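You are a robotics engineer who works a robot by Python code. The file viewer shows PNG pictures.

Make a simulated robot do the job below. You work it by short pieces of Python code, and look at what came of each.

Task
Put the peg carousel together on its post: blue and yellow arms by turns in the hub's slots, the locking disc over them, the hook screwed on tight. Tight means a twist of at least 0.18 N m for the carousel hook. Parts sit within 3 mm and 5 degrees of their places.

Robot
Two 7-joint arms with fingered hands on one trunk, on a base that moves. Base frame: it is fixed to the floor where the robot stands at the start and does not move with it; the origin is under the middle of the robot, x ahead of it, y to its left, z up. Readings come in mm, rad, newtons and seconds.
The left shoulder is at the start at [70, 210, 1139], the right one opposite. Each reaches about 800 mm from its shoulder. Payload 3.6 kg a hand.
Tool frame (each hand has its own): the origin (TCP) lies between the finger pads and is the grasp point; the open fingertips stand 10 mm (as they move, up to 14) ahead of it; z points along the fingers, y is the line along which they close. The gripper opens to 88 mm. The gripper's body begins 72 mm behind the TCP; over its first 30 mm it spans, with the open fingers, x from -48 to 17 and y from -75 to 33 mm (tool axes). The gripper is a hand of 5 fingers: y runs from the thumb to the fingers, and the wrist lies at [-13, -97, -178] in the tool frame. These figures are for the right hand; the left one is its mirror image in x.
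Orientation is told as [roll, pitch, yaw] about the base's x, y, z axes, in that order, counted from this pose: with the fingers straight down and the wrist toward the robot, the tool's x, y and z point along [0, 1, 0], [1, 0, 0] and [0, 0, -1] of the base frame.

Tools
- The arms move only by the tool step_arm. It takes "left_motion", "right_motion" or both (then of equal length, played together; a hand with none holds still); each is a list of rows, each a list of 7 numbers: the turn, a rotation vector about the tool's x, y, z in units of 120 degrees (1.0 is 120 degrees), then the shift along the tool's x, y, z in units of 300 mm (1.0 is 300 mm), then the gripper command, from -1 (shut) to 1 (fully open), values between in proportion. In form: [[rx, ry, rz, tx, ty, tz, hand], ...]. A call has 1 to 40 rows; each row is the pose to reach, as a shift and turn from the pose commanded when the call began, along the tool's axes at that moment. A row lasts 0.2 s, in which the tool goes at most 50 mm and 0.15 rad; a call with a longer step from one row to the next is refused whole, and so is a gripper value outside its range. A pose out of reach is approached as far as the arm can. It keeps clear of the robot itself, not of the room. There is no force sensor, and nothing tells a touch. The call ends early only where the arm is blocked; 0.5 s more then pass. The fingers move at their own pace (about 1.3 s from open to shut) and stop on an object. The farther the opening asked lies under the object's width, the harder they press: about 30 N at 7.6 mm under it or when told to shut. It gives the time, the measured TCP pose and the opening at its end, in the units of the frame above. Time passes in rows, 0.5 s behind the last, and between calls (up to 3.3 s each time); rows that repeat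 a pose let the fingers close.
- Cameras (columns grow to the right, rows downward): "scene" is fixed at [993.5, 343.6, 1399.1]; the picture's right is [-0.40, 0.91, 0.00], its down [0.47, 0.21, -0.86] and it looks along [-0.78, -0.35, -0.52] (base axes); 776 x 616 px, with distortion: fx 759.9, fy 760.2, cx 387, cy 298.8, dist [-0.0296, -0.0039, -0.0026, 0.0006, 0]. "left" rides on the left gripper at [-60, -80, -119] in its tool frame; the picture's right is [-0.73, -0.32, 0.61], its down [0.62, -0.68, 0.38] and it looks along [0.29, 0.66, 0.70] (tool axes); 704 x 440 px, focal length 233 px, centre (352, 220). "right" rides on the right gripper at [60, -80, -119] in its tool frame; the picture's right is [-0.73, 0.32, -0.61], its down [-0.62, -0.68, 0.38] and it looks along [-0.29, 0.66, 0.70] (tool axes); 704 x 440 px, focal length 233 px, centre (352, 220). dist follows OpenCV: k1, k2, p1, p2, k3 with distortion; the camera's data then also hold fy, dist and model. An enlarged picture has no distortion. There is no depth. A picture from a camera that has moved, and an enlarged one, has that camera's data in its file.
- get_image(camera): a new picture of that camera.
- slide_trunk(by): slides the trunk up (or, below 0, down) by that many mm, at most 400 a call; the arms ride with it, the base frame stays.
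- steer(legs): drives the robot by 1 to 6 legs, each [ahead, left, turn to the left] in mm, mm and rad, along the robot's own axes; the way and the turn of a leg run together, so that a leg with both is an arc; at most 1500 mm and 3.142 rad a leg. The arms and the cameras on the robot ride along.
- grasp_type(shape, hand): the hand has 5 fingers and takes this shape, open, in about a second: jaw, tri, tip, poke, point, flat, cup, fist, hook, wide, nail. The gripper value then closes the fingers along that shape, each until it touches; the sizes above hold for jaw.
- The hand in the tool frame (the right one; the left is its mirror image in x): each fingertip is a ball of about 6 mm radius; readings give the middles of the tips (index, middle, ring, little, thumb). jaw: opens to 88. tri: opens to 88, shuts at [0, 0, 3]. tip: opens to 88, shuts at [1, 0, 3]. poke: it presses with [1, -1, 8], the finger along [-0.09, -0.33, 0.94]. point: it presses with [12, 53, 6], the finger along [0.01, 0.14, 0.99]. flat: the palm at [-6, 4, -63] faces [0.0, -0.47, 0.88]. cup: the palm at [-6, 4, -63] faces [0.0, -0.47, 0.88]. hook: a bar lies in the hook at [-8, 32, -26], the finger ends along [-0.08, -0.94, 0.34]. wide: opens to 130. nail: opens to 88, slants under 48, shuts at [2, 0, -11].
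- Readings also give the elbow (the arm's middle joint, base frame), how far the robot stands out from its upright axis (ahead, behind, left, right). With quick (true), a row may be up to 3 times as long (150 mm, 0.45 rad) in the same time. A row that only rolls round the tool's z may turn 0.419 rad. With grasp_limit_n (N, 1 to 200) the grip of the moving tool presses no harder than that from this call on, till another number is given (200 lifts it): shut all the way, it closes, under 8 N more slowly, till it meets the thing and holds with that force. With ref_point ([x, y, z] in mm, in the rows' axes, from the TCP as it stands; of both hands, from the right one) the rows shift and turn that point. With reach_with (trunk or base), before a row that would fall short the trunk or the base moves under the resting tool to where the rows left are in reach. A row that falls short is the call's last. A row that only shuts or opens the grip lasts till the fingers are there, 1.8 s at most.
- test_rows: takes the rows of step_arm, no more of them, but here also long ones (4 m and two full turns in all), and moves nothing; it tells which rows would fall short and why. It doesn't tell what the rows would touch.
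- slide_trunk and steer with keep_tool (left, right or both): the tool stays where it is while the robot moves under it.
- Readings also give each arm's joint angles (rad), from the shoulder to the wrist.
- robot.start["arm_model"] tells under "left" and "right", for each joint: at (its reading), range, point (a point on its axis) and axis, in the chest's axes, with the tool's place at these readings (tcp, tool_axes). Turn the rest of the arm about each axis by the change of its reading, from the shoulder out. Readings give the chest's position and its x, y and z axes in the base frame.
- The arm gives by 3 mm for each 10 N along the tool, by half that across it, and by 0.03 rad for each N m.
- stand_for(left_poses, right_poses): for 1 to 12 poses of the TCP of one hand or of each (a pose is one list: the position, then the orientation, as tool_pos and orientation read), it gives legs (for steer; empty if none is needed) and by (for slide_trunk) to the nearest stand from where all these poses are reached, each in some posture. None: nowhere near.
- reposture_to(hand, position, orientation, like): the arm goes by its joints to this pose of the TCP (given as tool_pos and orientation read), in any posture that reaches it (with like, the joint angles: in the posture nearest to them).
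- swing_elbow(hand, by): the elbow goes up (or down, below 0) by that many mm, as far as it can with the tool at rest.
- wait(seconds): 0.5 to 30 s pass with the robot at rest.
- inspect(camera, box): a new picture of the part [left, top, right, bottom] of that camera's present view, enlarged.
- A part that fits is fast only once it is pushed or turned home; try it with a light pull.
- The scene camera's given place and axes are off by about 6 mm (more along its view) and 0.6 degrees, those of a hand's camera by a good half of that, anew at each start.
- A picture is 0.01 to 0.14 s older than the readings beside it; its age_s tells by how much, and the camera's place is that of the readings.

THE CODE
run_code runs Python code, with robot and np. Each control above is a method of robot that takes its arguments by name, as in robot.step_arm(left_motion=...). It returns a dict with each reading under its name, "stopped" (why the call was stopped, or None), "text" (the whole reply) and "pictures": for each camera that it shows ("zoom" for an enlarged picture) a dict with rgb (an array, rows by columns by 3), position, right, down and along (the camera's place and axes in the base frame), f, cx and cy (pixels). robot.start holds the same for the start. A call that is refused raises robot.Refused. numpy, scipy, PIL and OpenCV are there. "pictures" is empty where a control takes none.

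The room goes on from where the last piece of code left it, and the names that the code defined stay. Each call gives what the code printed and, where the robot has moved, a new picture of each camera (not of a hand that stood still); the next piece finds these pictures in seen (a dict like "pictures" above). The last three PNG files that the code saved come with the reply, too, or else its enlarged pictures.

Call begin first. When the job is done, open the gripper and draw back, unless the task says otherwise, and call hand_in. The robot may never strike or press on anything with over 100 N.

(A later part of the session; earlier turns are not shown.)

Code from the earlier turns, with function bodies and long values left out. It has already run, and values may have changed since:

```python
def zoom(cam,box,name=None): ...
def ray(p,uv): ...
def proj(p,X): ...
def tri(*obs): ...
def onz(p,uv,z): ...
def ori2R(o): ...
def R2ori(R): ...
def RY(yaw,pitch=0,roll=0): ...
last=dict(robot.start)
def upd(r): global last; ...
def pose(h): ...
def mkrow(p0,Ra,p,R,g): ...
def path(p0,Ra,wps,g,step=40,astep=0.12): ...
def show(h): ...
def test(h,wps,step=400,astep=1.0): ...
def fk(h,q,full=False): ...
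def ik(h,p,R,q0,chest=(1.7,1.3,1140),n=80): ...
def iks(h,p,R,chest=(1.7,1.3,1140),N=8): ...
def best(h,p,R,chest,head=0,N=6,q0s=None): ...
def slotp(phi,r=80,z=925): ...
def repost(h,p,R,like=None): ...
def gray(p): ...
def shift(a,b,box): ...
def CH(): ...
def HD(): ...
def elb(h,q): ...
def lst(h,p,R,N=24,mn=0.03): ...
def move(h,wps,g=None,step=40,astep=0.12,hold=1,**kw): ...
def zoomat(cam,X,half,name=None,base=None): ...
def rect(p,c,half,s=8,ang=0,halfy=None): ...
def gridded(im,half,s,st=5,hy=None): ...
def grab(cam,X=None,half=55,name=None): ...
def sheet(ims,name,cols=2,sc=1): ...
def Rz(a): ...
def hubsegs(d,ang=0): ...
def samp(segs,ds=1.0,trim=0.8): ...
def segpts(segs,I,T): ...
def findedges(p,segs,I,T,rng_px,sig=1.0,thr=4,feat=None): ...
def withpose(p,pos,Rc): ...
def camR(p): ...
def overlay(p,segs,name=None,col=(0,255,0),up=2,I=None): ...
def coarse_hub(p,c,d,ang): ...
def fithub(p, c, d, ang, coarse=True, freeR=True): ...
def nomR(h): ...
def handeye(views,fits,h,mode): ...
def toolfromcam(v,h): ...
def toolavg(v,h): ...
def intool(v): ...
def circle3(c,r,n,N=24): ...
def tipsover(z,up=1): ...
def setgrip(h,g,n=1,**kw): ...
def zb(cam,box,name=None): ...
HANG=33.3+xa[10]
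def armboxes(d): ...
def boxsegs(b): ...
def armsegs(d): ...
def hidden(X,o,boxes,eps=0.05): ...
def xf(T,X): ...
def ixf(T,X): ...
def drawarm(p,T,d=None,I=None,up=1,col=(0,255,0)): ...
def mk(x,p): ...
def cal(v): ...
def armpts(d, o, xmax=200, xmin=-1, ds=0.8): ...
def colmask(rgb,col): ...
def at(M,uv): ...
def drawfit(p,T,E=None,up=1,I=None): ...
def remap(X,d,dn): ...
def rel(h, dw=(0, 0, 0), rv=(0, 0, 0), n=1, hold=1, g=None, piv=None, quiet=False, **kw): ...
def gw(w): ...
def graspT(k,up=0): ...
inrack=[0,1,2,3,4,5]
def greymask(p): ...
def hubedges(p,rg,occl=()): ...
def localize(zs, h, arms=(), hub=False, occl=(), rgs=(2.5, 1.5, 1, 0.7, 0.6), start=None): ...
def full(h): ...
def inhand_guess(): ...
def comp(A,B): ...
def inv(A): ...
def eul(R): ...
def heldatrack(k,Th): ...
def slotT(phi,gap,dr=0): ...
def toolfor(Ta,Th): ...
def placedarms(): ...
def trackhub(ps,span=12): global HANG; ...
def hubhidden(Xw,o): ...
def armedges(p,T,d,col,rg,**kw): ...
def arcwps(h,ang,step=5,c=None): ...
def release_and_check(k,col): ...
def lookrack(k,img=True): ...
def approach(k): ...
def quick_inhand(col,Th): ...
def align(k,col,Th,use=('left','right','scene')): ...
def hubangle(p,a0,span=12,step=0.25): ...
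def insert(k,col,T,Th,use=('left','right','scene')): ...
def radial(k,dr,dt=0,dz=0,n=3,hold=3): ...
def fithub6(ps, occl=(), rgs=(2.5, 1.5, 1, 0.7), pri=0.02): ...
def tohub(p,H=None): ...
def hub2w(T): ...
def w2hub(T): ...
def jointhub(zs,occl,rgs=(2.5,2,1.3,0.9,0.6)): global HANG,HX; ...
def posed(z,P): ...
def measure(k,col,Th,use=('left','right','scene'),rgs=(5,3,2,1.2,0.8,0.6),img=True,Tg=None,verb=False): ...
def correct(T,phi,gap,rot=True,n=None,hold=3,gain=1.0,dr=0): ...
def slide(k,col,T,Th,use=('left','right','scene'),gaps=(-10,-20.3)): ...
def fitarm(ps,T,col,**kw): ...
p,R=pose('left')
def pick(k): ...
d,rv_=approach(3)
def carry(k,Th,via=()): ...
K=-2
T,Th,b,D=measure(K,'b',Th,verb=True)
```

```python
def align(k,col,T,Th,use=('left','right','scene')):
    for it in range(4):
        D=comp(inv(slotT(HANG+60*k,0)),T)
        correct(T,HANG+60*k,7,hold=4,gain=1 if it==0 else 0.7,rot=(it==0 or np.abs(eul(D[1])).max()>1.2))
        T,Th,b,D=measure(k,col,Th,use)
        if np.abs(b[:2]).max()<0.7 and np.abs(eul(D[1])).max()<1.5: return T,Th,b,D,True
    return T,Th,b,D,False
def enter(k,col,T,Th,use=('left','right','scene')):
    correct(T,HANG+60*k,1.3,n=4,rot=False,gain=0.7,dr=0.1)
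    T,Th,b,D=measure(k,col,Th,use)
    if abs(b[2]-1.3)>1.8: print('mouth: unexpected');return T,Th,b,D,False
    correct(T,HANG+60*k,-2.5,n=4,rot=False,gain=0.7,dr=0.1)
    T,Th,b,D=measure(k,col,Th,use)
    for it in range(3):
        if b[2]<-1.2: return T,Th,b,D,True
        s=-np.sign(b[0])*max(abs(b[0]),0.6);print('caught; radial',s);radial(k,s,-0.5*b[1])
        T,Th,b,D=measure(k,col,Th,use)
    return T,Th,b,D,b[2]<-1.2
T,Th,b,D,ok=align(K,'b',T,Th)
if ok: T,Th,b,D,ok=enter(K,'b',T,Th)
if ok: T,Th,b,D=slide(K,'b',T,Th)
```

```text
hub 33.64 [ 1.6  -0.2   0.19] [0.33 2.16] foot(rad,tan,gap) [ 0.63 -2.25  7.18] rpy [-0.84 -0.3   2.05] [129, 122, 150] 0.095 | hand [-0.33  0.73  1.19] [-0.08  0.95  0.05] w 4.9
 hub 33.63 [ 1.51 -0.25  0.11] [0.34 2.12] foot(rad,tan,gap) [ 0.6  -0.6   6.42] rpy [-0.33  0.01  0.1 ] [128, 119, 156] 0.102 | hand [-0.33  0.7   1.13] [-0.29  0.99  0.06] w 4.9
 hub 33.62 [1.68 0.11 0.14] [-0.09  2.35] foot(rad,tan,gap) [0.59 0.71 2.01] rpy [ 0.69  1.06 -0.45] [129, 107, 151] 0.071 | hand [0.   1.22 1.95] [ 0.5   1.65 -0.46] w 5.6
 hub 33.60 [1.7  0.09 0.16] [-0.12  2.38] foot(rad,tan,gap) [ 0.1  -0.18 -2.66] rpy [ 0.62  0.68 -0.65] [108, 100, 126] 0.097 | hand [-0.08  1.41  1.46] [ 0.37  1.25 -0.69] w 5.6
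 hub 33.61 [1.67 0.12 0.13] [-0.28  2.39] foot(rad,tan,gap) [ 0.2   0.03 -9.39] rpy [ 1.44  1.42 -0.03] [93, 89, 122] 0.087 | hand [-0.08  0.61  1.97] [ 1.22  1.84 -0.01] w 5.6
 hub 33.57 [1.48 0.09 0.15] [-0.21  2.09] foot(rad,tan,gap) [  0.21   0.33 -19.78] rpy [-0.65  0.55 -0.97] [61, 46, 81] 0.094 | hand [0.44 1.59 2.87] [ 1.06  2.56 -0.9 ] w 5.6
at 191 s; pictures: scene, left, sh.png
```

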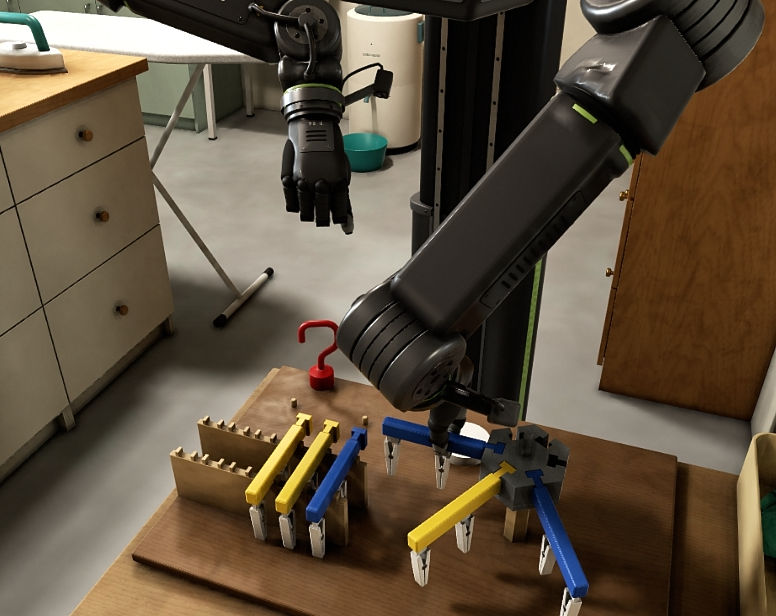

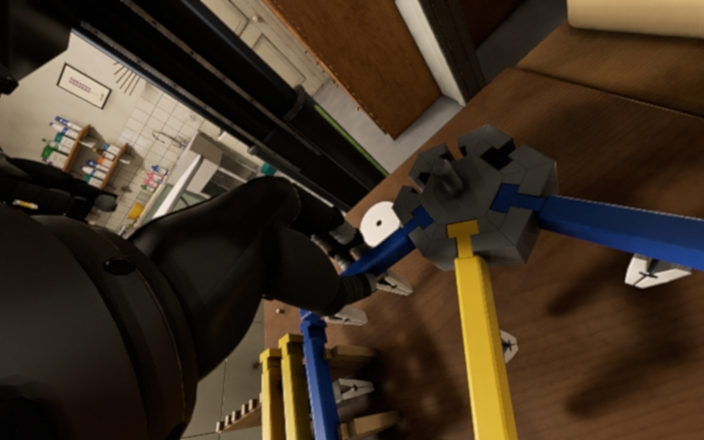

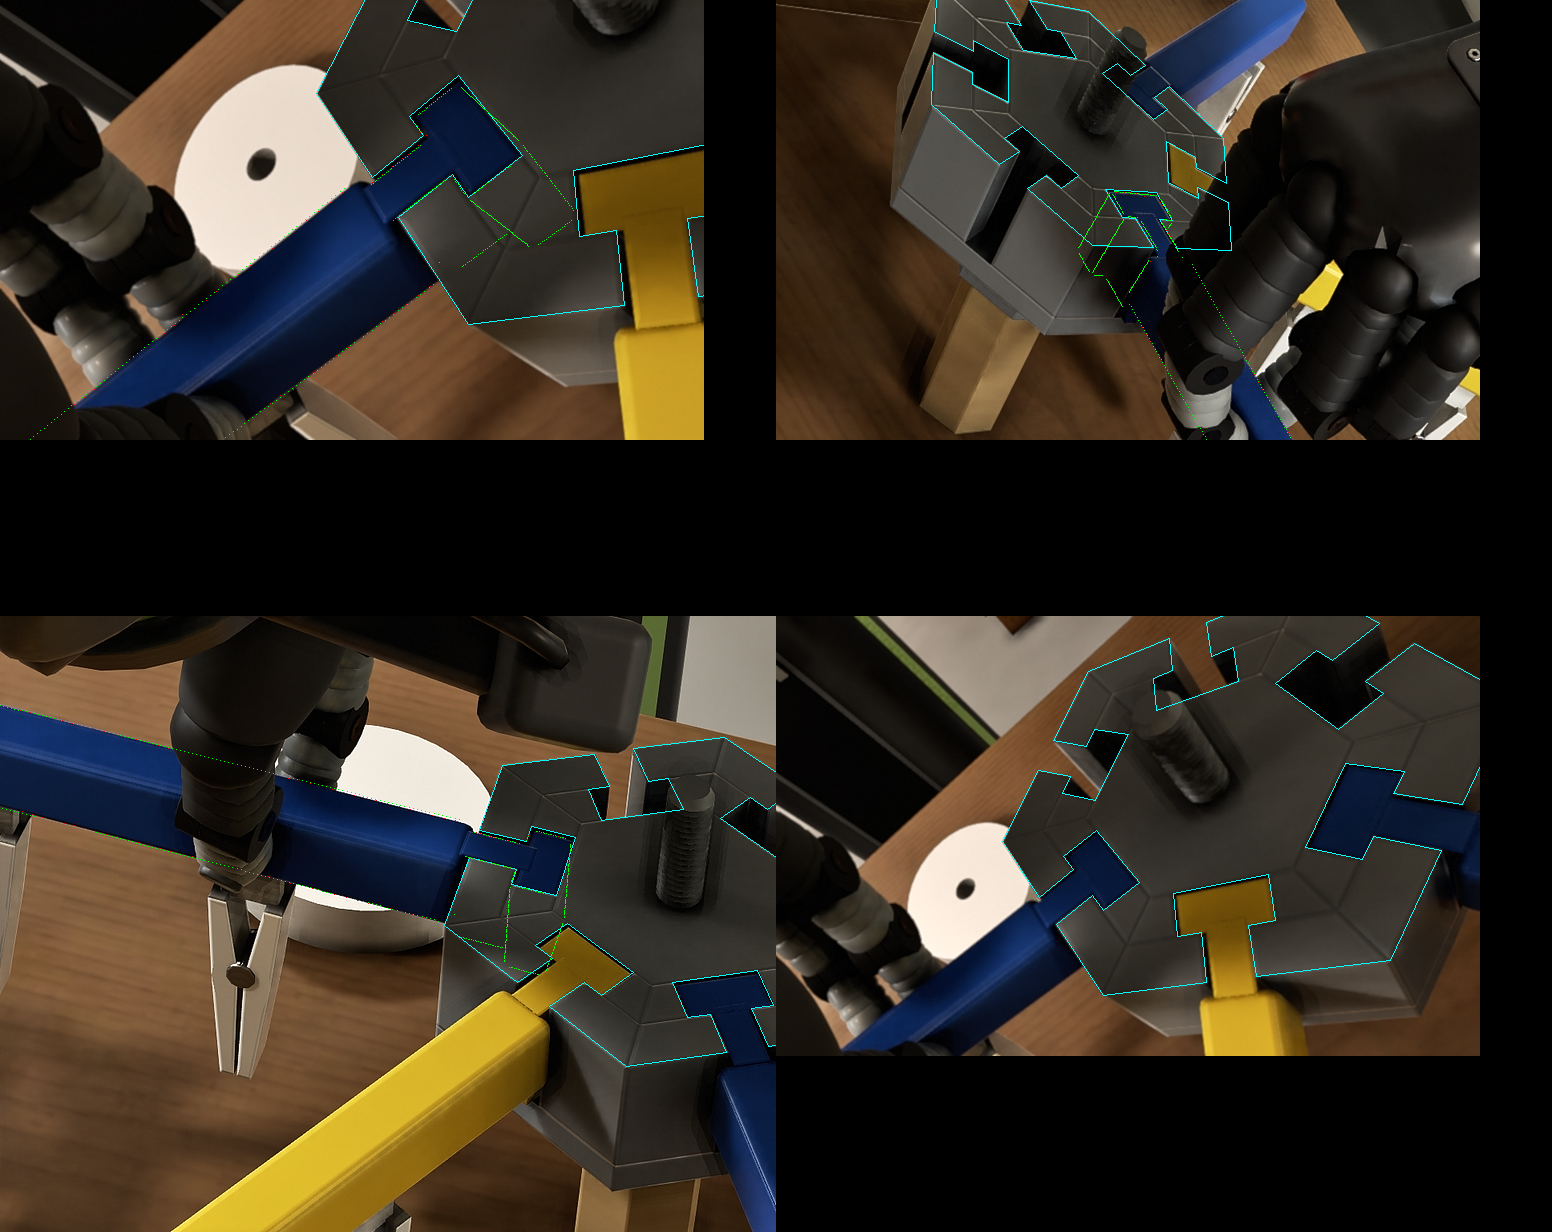

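```python
_=release_and_check(K,'b')
import shutil;shutil.copy('sh.png','rel.png')
d,rv_=approach(2)
assert np.abs(d[:2]).max()<1.3 and 2<d[2]<5
Th=pick(2)
```

```text
left [484.1 174.3 918.5] [   2.01   -3.55 -176.36] w 25.4 q [ 1.33  0.7  -2.18  1.19 -0.92  1.33  0.54] el [ 415.3  297.3 1295.6] t 192.6
  tips [[-7.4, 18.8, 3.3], [7.1, 19.0, 2.9], [20.6, -5.3, -47.4], [31.3, -8.0, -52.1], [-0.3, -20.1, 2.8]]
 hub 33.56 [ 1.46 -0.09  0.12] [0.05 2.05] foot(rad,tan,gap) [ -0.73  -0.21 -19.56] rpy [0.02 2.62 0.38] [66, 59, 98] 0.118 | hand [ -0.36   3.13 -26.21] [1.71 4.89 0.45] w 25.4
left [483.4 174.2 985.7] [   2.01   -3.5  -176.41] w 25.4 q [ 1.51  0.81 -2.21  1.4  -0.92  1.39  0.64] el [ 415.4  325.1 1341.1] t 194.7
left [539.   31.9 936.1] [ -0.11   0.23 -86.  ] w 15.9 q [ 1.47  0.7  -2.3   1.5  -0.66  0.28  1.89] el [ 423.8  296.5 1326.7] t 198.3
  off by [-1.96 -1.48  1.23] 
left [536.   29.5 910.1] [  0.     0.17 -86.52] w 15.9 q [ 1.36  0.68 -2.24  1.42 -0.65  0.29  1.83] el [ 424.7  291.2 1302.8] t 199.6
grasp top minus TCP [  0.91  -0.74 -19.56] turn needed [-0.07 -0.01  0.14] {'n': 785, 'med': 0.075, 'dp': array([-0.04,  1.43,  0.03]), 'dr': array([-0.06,  0.03,  0.11])}
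grasp top minus TCP [ -0.76  -0.31 -10.3 ] turn needed [-0.15 -0.12  0.14] {'n': 753, 'med': 0.066, 'dp': array([-0.19,  1.24, -0.04]), 'dr': array([-0.06,  0.02,  0.08])}
left [536.7  29.4 887. ] [ -0.11   0.17 -86.52] w 15.9 q [ 1.28  0.66 -2.18  1.34 -0.64  0.3   1.77] el [ 417.8  285.5 1277.4] t 203.4
grasp top minus TCP [0.46 0.38 2.94] turn needed [-0.11 -0.06  0.14] {'n': 764, 'med': 0.072, 'dp': array([-0.36,  1.16,  0.39]), 'dr': array([-0.03, -0.04,  0.07])}
left [536.8  29.4 887.1] [  0.     0.17 -86.52] w 6.7 q [ 1.28  0.66 -2.18  1.34 -0.64  0.3   1.77] el [ 417.8  285.5 1277.4] t 205.1
  tips [[-7.1, 10.4, 4.3], [7.1, 8.0, 4.3], [21.2, -6.0, -52.2], [30.1, -6.3, -57.1], [0.7, -10.3, 2.0]]
{'n': 444, 'med': 0.066, 'dp': array([-0.57,  0.63, -0.7 ]), 'dr': array([-0.04,  0.07,  0.09])}
in hand vs nominal [ 0.3  -0.5   1.59] [2.2  1.4  0.73] [128, 96] 0.033 width 6.6
at 206 s; pictures: scene, left, rel.png, sh.png
```

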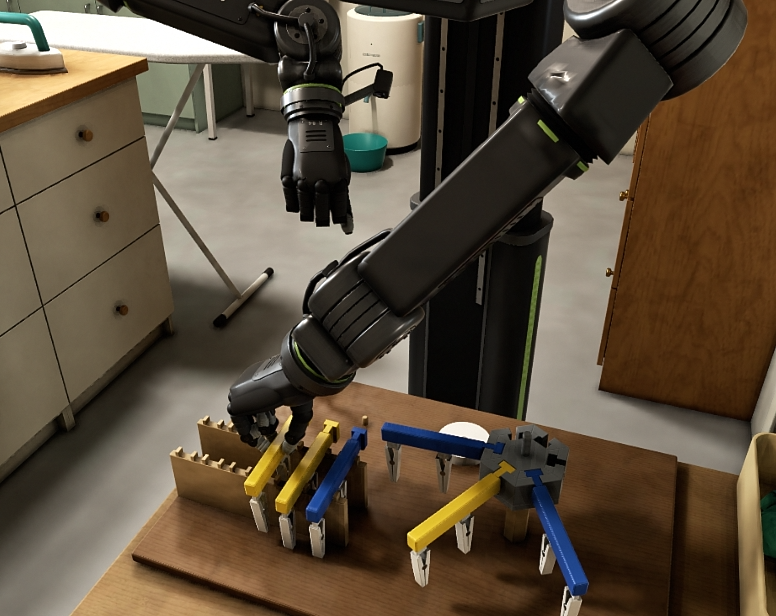

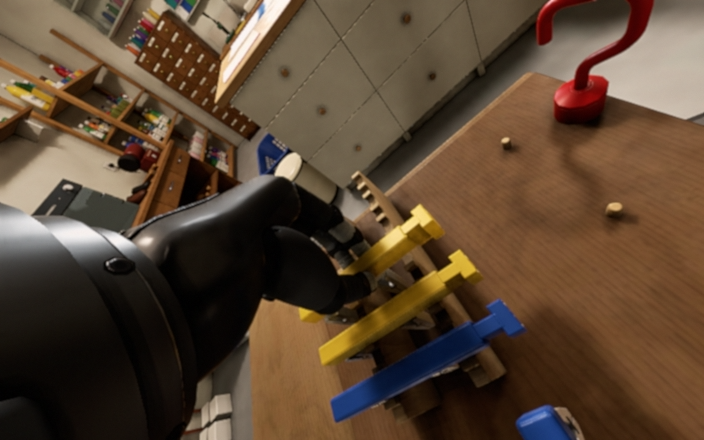

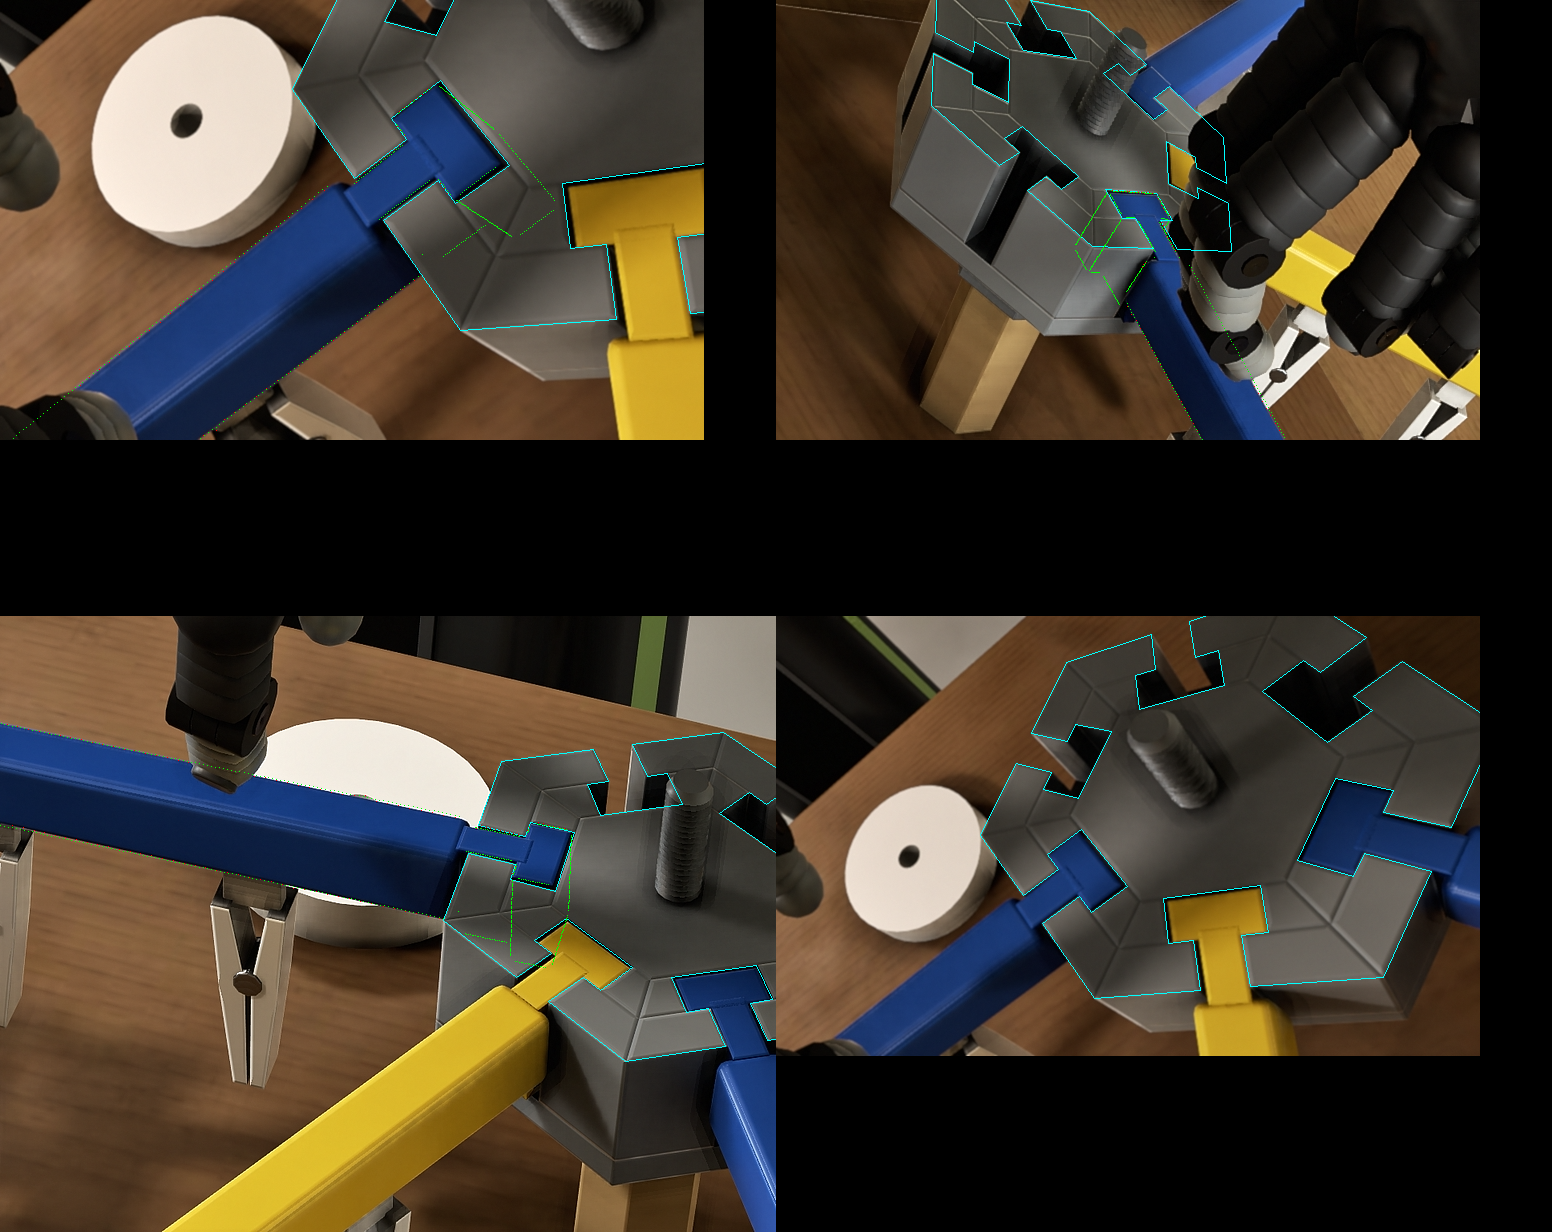

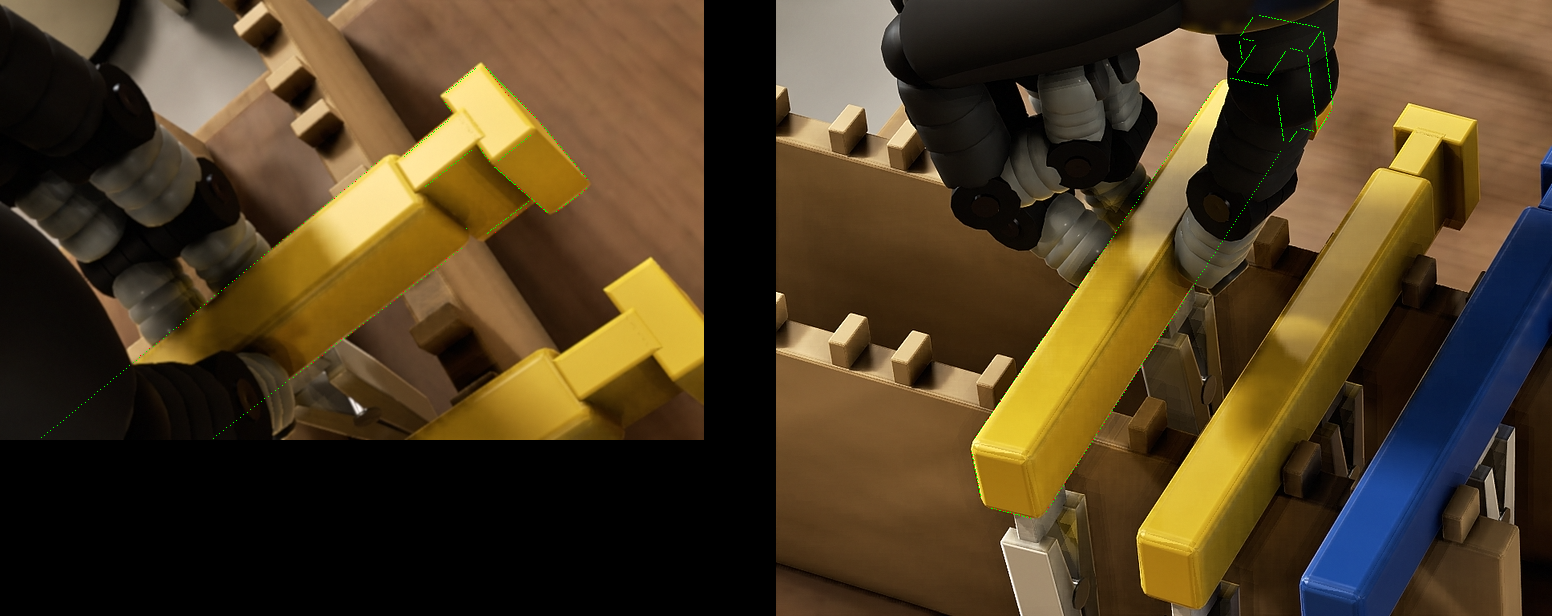

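```python
K=1
carry(K,Th,via=[((570,150,1015),RY(-75)),((550,300,1015),RY(-40))])
T,Th,b,D=measure(K,'y',Th,verb=True)
```

```text
every row is in reach
left [ 569.9  149.9 1014.3] [  0.    -0.23 -74.71] w 7.1 q [ 1.76  1.03 -2.45  1.63 -0.63  0.4   1.9 ] el [ 375.1  385.9 1381.6] t 210.3
left [ 550.7  300.3 1014.4] [ -0.06   0.17 -39.88] w 7.1 q [ 1.97  1.5  -2.58  1.76 -1.39  0.34  2.75] el [ 258.9  472.5 1362.6] t 212.4
left [ 487.7  344.  1009.1] [  0.92   1.32 -11.17] w 5.8 q [ 2.8   2.58 -2.48  2.13 -2.34  1.42  3.03] el [ 126.5  370.7 1075.6] t 217.2
  off by [-8.8  -8.5   0.74] 
left [ 487.2  344.  1009.1] [  0.8    1.55 -11.23] w 5.4 q [ 2.8   2.58 -2.48  2.13 -2.34  1.42  3.03] el [ 128.   375.6 1074.5] t 217.6
  off by [ -9.74 -16.44 -53.25] 
   {'n': [274, 172, 149], 'med': 0.057, 'dp': {'left': array([ 0.68, -0.79, -0.88]), 'right': array([-0.37, -0.42,  0.34])}}
 hub 33.60 [ 1.07 -0.52 -0.04] [0.85 1.73] foot(rad,tan,gap) [20.83  4.3  70.6 ] rpy [ -0.43   1.09 -15.73] [146, 0, 138] 0.091 | hand [1.28 2.19 1.58] [-0.12  1.48 -0.86] w 5.4
at 218 s; pictures: scene, left, sh.png
```

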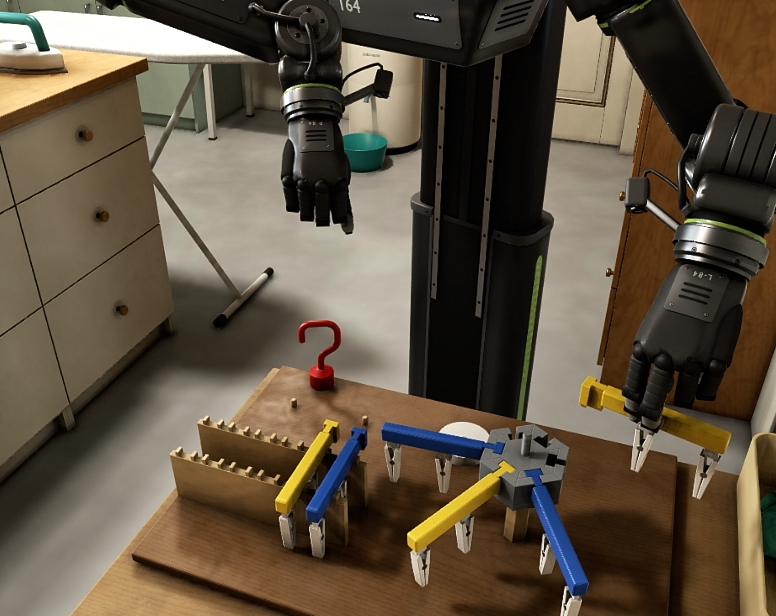

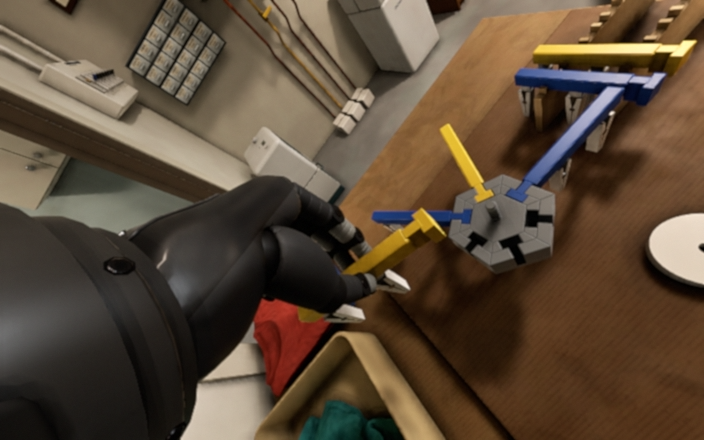

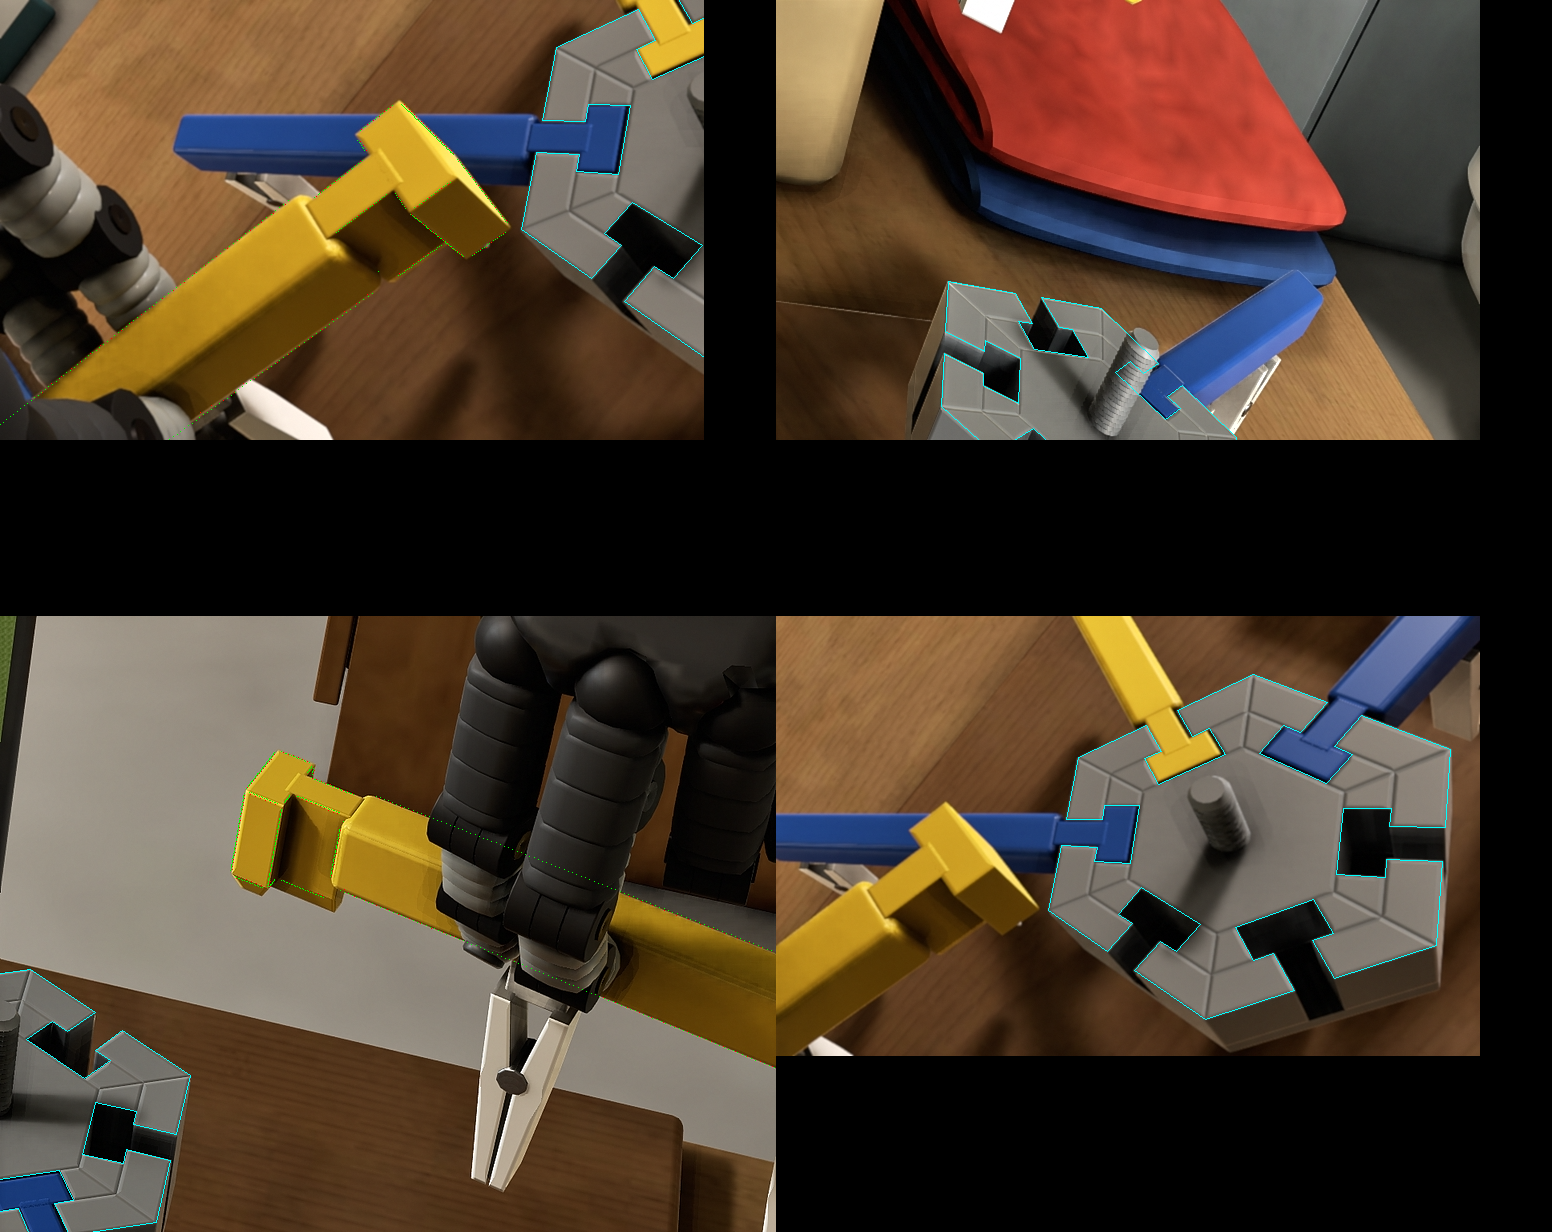

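```python
print(last['chest position'],last['trunk travel left (down, up)'],HD())
p,R=pose('left')
for tgt in [((p[0]+20,p[1]-10,1090),RY(-25)),((p[0]+50,p[1]-30,1090),RY(-40)),((p[0],p[1],1090),R)]:
    print(test('left',[tgt],20,0.06)['text'].split('\n')[0])
P1,R1=toolfor(hub2w(slotT(HANG+60,72,8)),Th)
for z in (1090,1008,920):
    print(z)
    for m,q in lst('left',(P1[0],P1[1],z),R1,24): print('  ',round(m,2),q,elb('left',q))
```

```text
[22.9, 1.2, 1320.6] [-856.0, 84.0] -14.992312004866793
left hand would fall short: row 1, 2, 3, 4, 5 (row 1: joint 2, 6, 7 at its end (1 is at the shoulder); short by 17.0 mm and 0.052 rad; another posture of the arm reaches the last pose; with reach_with the robot looks for a place from which the rows are in reach)
every row is in reach
left hand would fall short: row 1, 2, 3, 4, 5 (row 1: joint 2, 6, 7 at its end (1 is at the shoulder); short by 16.0 mm and 0.0 rad; another posture of the arm reaches the last pose; with reach_with the robot looks for a place from which the rows are in reach)
1090
   0.18 [2.48 0.23 2.38 2.33 2.35 0.63 0.51] [ 354.58  222.69 1541.05]
   0.18 [ 1.89 -0.21  2.01  2.33 -0.9  -1.23 -2.  ] [ 415.61   72.04 1405.  ]
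   0.18 [ 2.01  1.96 -2.1   2.33 -2.24  1.19 -2.32] [ 141.73  489.64 1267.93]
   0.18 [ 0.92  1.92 -1.26  2.33 -2.24  0.87 -2.04] [ 164.22  488.64 1375.3 ]
   0.18 [ 1.71  1.91 -1.87  2.33  0.92 -1.09  0.9 ] [ 146.34  493.63 1301.86]
   0.18 [ 0.39  2.03 -0.88  2.33 -2.3   0.69 -1.82] [ 188.61  468.24 1435.92]
   0.18 [ 0.55  1.98 -0.99  2.33  0.87 -0.75  1.24] [ 179.26  477.08 1415.46]
   0.17 [-0.98  1.14  0.94  2.33 -2.25  1.25 -2.37] [ 140.07  485.33 1247.59]
   0.17 [-0.98  1.14  0.94  2.33  0.9  -1.25  0.77] [ 140.13  485.34 1247.65]
1008
   0.28 [ 1.81 -0.06  2.27  2.24  2.49  1.13  0.92] [ 435.7   112.31 1377.86]
   0.28 [ 1.81 -0.06  2.26  2.24 -0.66 -1.14 -2.22] [ 435.7   111.79 1377.18]
   0.28 [ 1.03  1.78 -1.61  2.24 -2.56  0.8  -1.85] [ 192.15  489.68 1338.14]
   0.28 [-0.79  1.04  0.56  2.24 -2.48  1.12 -2.39] [ 130.77  470.57 1203.22]
   0.28 [ 0.3   1.83 -0.99  2.24  0.49 -0.71  1.52] [ 219.8   478.88 1377.64]
   0.28 [-0.77  1.01  0.55  2.24  0.66 -1.14  0.73] [ 128.91  467.55 1196.36]
   0.28 [-0.25  2.01 -0.61  2.24  0.28 -0.6   1.93] [ 265.03  447.79 1427.66]
   0.03 [ 2.94  1.15  2.51  2.24 -2.83  0.61 -1.27] [ 259.68  452.15 1422.65]
920
   0.46 [ 1.27  1.59 -2.1   2.05  0.25 -0.71  1.59] [ 234.88  479.3  1301.73]
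   0.46 [ 0.15  1.59 -1.    2.05  0.23 -0.7   1.63] [ 239.36  478.1  1305.93]
   0.46 [-0.64  0.94  0.25  2.05  0.46 -0.95  0.75] [ 127.9   450.49 1163.5 ]
   0.24 [ 1.5  -0.08  2.33  2.05 -0.43 -1.18 -2.17] [ 436.52  105.03 1280.8 ]
   0.17 [ 1.58 -0.    2.4   2.05  2.7   1.13  0.87] [ 443.52  125.59 1302.19]
   0.04 [-0.22  0.14  0.63  2.05 -2.82  1.33  2.96] [ 116.46  253.88 1021.65]
   0.04 [-1.11  2.38 -0.31  2.05  2.82  0.75 -0.18] [ 397.57  342.54 1393.32]
at 218 s; pictures: scene
```

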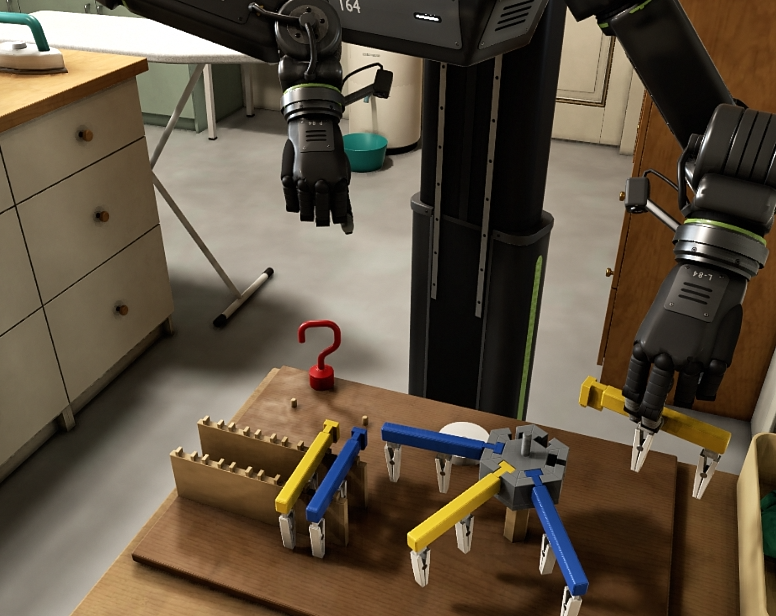

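```python
upd(robot.slide_trunk(by=75));show('left');print(last['chest position'])
tgt=((560,290,1090),RY(-50))
print(test('left',[tgt],20,0.06)['text'].split('\n')[0])
move('left',[tgt],step=15,astep=0.05);print(last['chest position'])
def jpath(h,qa,qb):
    out=[]
    for t in np.linspace(0,1,7):
        p,R=fk(h,np.array(qa)*(1-t)+np.array(qb)*t);M=Rz(HD());out.append(np.r_[M@p+CH(),np.degrees(R2ori(M@R))])
    return np.array(out)
for m,q in lst('left',(P1[0],P1[1],1070),R1,24): print('  ',round(m,2),q,elb('left',q))
```

```text
left [ 487.8  344.4 1083. ] [  0.74   1.38 -11.17] w 5.9 q [ 2.8   2.58 -2.48  2.13 -2.34  1.43  3.03] el [ 126.7  374.4 1151.9] t 219.0
[23.5, 0.6, 1393.9]
left hand would fall short: row 5, 6, 7, 8, 9, 10, 11, 12 (row 5: joint 3, 6 at its end (1 is at the shoulder); short by 7.0 mm and 0.035 rad; another posture of the arm reaches the last pose; with reach_with the robot looks for a place from which the rows are in reach)
left [ 513.3  326.  1087.2] [  0.63   0.74 -25.1 ] w 5.9 q [ 2.88  2.5  -2.56  2.02 -2.19  1.4   2.84] el [ 156.9  383.3 1162.3] t 220.4
  off by [ 46.7 -36.    2.8] 
[23.6, 1.3, 1396.6]
   0.3 [ 1.74  1.82 -2.26  2.21 -2.56  0.87 -2.  ] [ 174.02  491.59 1370.23]
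   0.3 [ 1.29  1.76 -1.88  2.22  0.54 -0.81  1.28] [ 190.87  490.57 1397.42]
   0.3 [-0.74  0.99  0.5   2.22  0.62 -1.12  0.72] [ 127.18  463.78 1264.23]
   0.27 [ 1.78 -0.05  2.29  2.21  2.53  1.14  0.91] [ 439.07  114.92 1441.95]
   0.08 [-0.8   2.49 -0.51  2.22  2.79  0.66 -0.14] [ 373.67  328.49 1543.39]
   0.05 [ 2.92  1.21  2.52  2.22  0.29 -0.63  1.85] [ 260.32  458.13 1481.77]
at 220 s; pictures: scene, right, left
```

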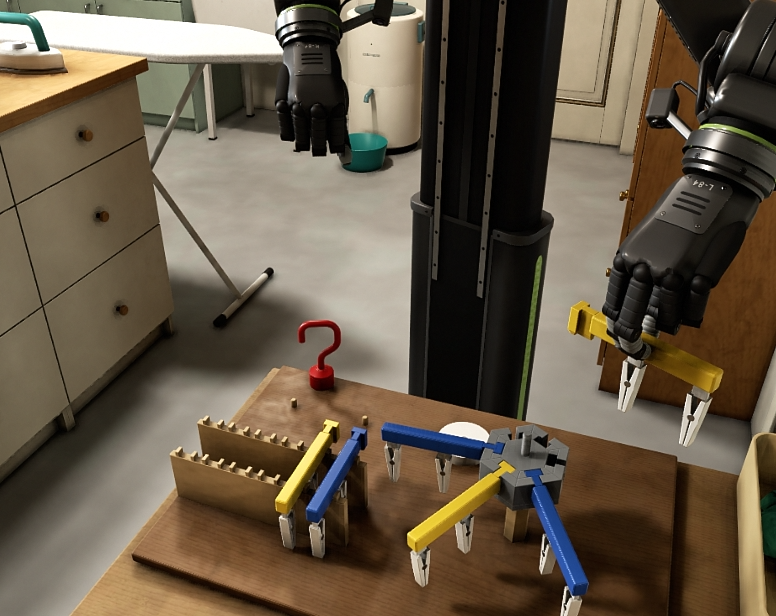

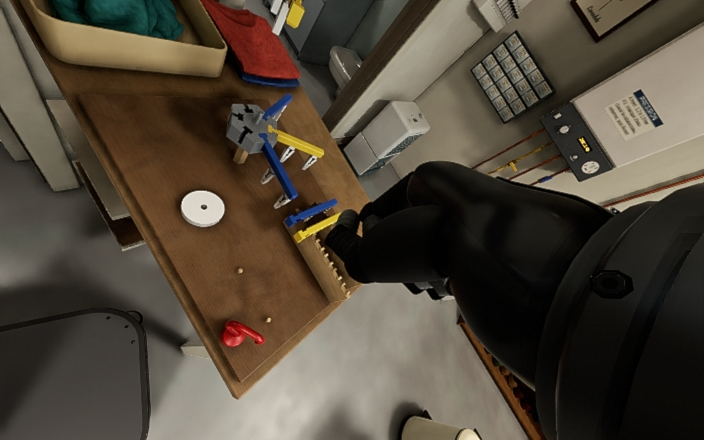

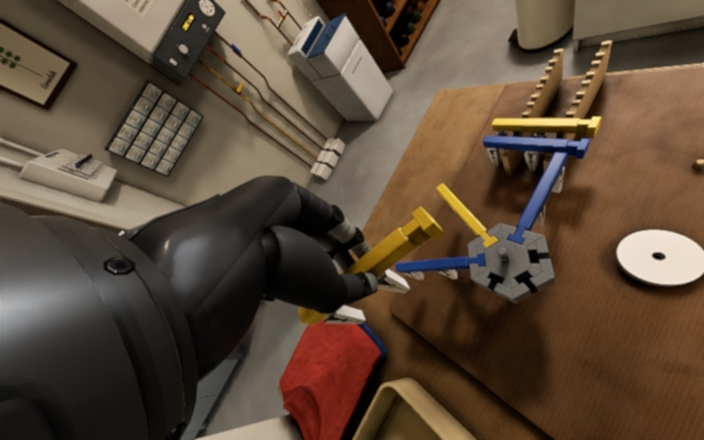

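```python
upd(robot.swing_elbow(hand='left',by=200));show('left');print(last['chest position'])
qc=last['left_joint angles']
print(jpath('left',qc,[1.29,1.76,-1.88,2.22,0.54,-0.81,1.28]))
for P,yaw in [((560,280,1070),-60),((540,200,1070),-80),((560,300,1070),-50)]:
    print(P,yaw)
    for m,q in lst('left',P,RY(yaw),16): print('  ',round(m,2),q,elb('left',q))
```

```text
left [ 513.2  326.1 1087.3] [  0.63   0.74 -25.1 ] w 5.9 q [ 2.88  2.5  -2.56  2.02 -2.19  1.4   2.84] el [ 156.9  383.3 1162.3] t 220.8
[23.3, 1.6, 1396.5]
[[ 512.34  327.03 1089.98    0.81    0.53  -24.95]
 [ 509.4   306.14 1130.77    1.06  -16.55  -38.33]
 [ 515.17  288.41 1188.14    2.01  -32.82  -42.2 ]
 [ 535.14  287.01 1231.71   -1.23  -43.45  -33.78]
 [ 559.24  302.63 1227.86   -7.84  -42.01  -15.91]
 [ 553.62  322.54 1163.55   -6.98  -26.03   -2.  ]
 [ 479.21  330.77 1071.11    2.31    1.62    4.3 ]]
(560, 280, 1070) -60
   0.78 [ 1.33  1.46 -1.79  1.66 -1.06  0.64  2.18] [ 276.66  463.14 1376.67]
   0.78 [ 1.33  1.46 -1.79  1.65  2.08 -0.64 -0.96] [ 276.7   463.13 1376.68]
   0.27 [-0.88  2.21 -0.14  1.66 -2.59 -0.46 -2.15] [ 358.69  385.48 1489.84]
   0.24 [-0.91  1.87  0.22  1.66  2.62 -0.45 -1.32] [ 309.35  442.8  1434.76]
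   0.18 [ 1.86  0.19  2.39  1.65 -1.44 -1.24 -2.63] [ 443.62  186.82 1461.8 ]
(540, 200, 1070) -80
   0.69 [ 1.42  1.32 -1.87  1.72 -1.04  0.72  2.03] [ 313.89  441.48 1373.57]
   0.69 [ 1.42  1.32 -1.87  1.72  2.1  -0.72 -1.11] [ 313.93  441.45 1373.59]
   0.18 [-0.97  2.35  0.    1.72  0.45  0.5   0.92] [ 386.35  347.67 1494.53]
   0.13 [1.86 0.   2.44 1.72 1.62 1.29 0.36] [ 437.13  127.9  1465.01]
   0.13 [ 1.86  0.    2.44  1.72 -1.52 -1.29 -2.78] [ 437.15  127.98 1465.01]
   0.1 [-1.06  2.06  0.34  1.72  2.77 -0.49 -1.57] [ 352.51  405.98 1448.75]
(560, 300, 1070) -50
   0.82 [ 1.25  1.52 -1.72  1.69  1.97 -0.56 -0.76] [ 261.14  470.32 1379.21]
   0.82 [ 0.67  1.51 -1.11  1.69  1.92 -0.59 -0.73] [ 257.32  471.27 1371.11]
   0.62 [ 1.46  1.52 -1.94  1.69 -1.15  0.55  2.38] [ 262.51  469.91 1382.08]
   0.39 [-0.76  1.91  0.    1.69 -0.37  0.32  1.82] [ 305.3   442.54 1450.76]
   0.38 [-0.78  1.82  0.09  1.69  2.49 -0.36 -1.09] [ 292.84  452.94 1433.88]
   0.2 [1.86 0.21 2.36 1.69 1.8  1.21 0.57] [ 443.61  192.82 1461.58]
at 221 s; pictures: scene
```

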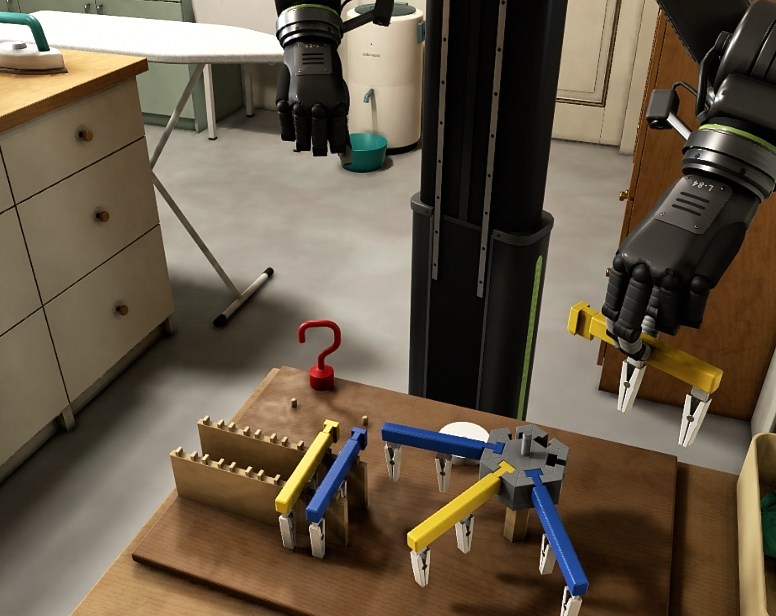

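```python
qm=[1.33,1.46,-1.79,1.66,-1.06,0.64,2.18];qt=[1.29,1.76,-1.88,2.22,0.54,-0.81,1.28]
a=jpath('left',qc,qm);b_=jpath('left',qm,qt);print(a);print(b_)
assert a[:,2].min()>1045 and b_[:,2].min()>1045
repost('left',(560,280,1070),RY(-60),qm)
repost('left',(P1[0],P1[1],1070),R1,qt)
print(last['chest position'])
print(test('left',[toolfor(hub2w(slotT(HANG+60,-20)),Th)],12,0.06)['text'].split('\n')[0])
```

```text
[[ 512.34  327.03 1089.98    0.81    0.53  -24.95]
 [ 488.51  385.7  1091.02    4.31    4.09  -28.76]
 [ 483.48  419.7  1107.29    7.14    6.52  -34.07]
 [ 497.41  424.03 1123.42    8.51    7.7   -40.85]
 [ 522.7   398.2  1126.06    7.82    7.22  -48.46]
 [ 547.15  346.48 1107.99    4.88    4.65  -55.6 ]
 [ 558.74  277.09 1069.69   -0.16    0.01  -60.44]]
[[ 558.74  277.09 1069.69   -0.16    0.01  -60.44]
 [ 572.15  246.34 1095.34    0.17  -13.64  -53.56]
 [ 585.1   240.07 1117.29   -0.79  -22.54  -42.49]
 [ 589.92  254.71 1125.87   -2.71  -25.39  -28.65]
 [ 577.76  281.65 1117.36   -3.66  -21.76  -14.9 ]
 [ 541.61  310.12 1095.61   -1.97  -12.35   -3.69]
 [ 479.21  330.77 1071.11    2.31    1.62    4.3 ]]
left [ 559.2  279.3 1068.5] [ -0.06   0.29 -59.53] w 5.9 q [ 1.68  1.48 -2.13  1.69 -1.05  0.64  2.21] el [ 275.7  463.4 1376.5] t 223.6
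Traceback (most recent call last):
  File "code61", line 6, in <module>
    repost('left',(P1[0],P1[1],1070),R1,qt)
    ~~~~~~^^^^^^^^^^^^^^^^^^^^^^^^^^^^^^^^^
  File "code9", line 5, in repost
    r=upd(robot.reposture_to(**kw));show(h);return r
          ~~~~~~~~~~~~~~~~~~^^^^^^
Refused: it found no way there; nothing moved
at 224 s; pictures: scene, left
```

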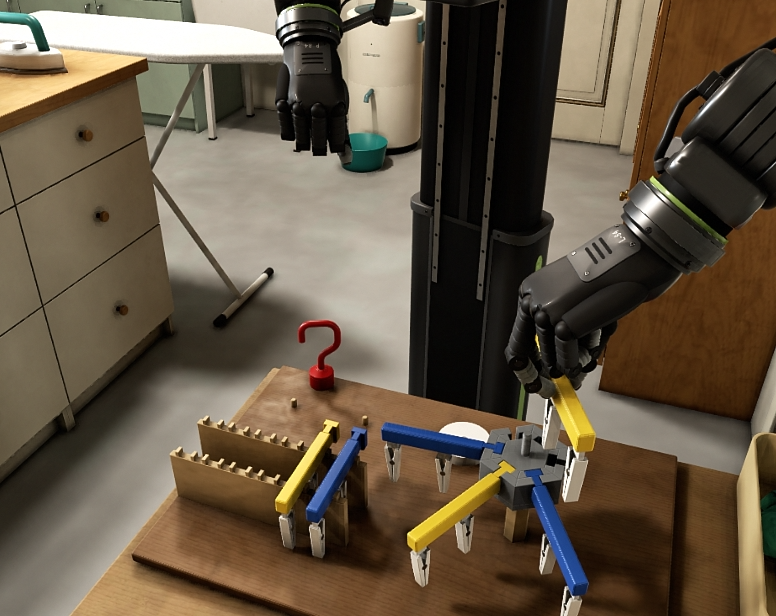

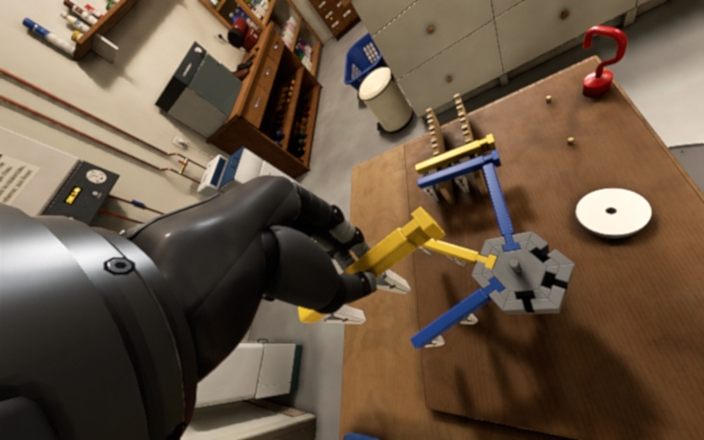

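```python
qc=last['left_joint angles'];done=False
for P,yaw in [((485,345,1045),3.6),((510,350,1060),-5),((530,350,1060),-15),((560,330,1060),-20),((560,330,1060),0)]:
    for q0 in ([1.29,1.76,-1.88,2.22,0.54,-0.81,1.28],[0.3,1.8,-1.0,2.2,0.5,-0.7,1.5]):
        q,e,m=ik('left',Rz(HD()).T@(np.array(P)-CH()),Rz(HD()).T@RY(yaw),q0,(0,0,0),n=12)
        a=jpath('left',qc,q);print(P,yaw,q,round(e,1),round(m,2),a[:,2].min())
        if e>3 or a[:,2].min()<1030: continue
        try: repost('left',P,RY(yaw),q);done=True;break
        except robot.Refused as ex: print(ex)
    if done: break
print(last['chest position'])
```

```text
(485, 345, 1045) 3.6 [ 1.26  1.76 -1.92  2.14  0.47 -0.67  1.33] 0.0 0.37 1045.0
it found no way there; nothing moved
(485, 345, 1045) 3.6 [ 0.31  1.77 -1.09  2.14  0.33 -0.59  1.62] 0.0 0.37 1045.0000000000002
it found no way there; nothing moved
(510, 350, 1060) -5 [ 1.25  1.75 -1.82  2.05  0.73 -0.55  0.97] 0.0 0.47 1060.0000000000002
it found no way there; nothing moved
(510, 350, 1060) -5 [ 0.26  1.79 -0.97  2.05  0.55 -0.43  1.31] 0.0 0.47 1060.0
it found no way there; nothing moved
(530, 350, 1060) -15 [ 1.18  1.7  -1.73  1.93  1.04 -0.44  0.55] 0.0 0.58 1060.0000000000002
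it found no way there; nothing moved
(530, 350, 1060) -15 [ 0.04  1.78 -0.74  1.93  0.85 -0.28  0.89] 0.0 0.58 1059.999999999999
it found no way there; nothing moved
(560, 330, 1060) -20 [ 1.23  1.6  -1.73  1.84  1.19 -0.46  0.37] 0.0 0.67 1060.0000000000002
it found no way there; nothing moved
(560, 330, 1060) -20 [ 0.08  1.62 -0.62  1.84  1.19 -0.41  0.41] 0.0 0.67 1060.0000000000002
it found no way there; nothing moved
(560, 330, 1060) 0 [ 1.3   1.58 -1.81  1.94  0.74 -0.67  1.08] 0.0 0.57 1060.0000000000002
it found no way there; nothing moved
(560, 330, 1060) 0 [ 0.28  1.59 -0.8   1.94  0.74 -0.66  1.1 ] 0.0 0.57 1060.0
it found no way there; nothing moved
[23.0, 2.1, 1386.6]
at 224 s; pictures: scene
```

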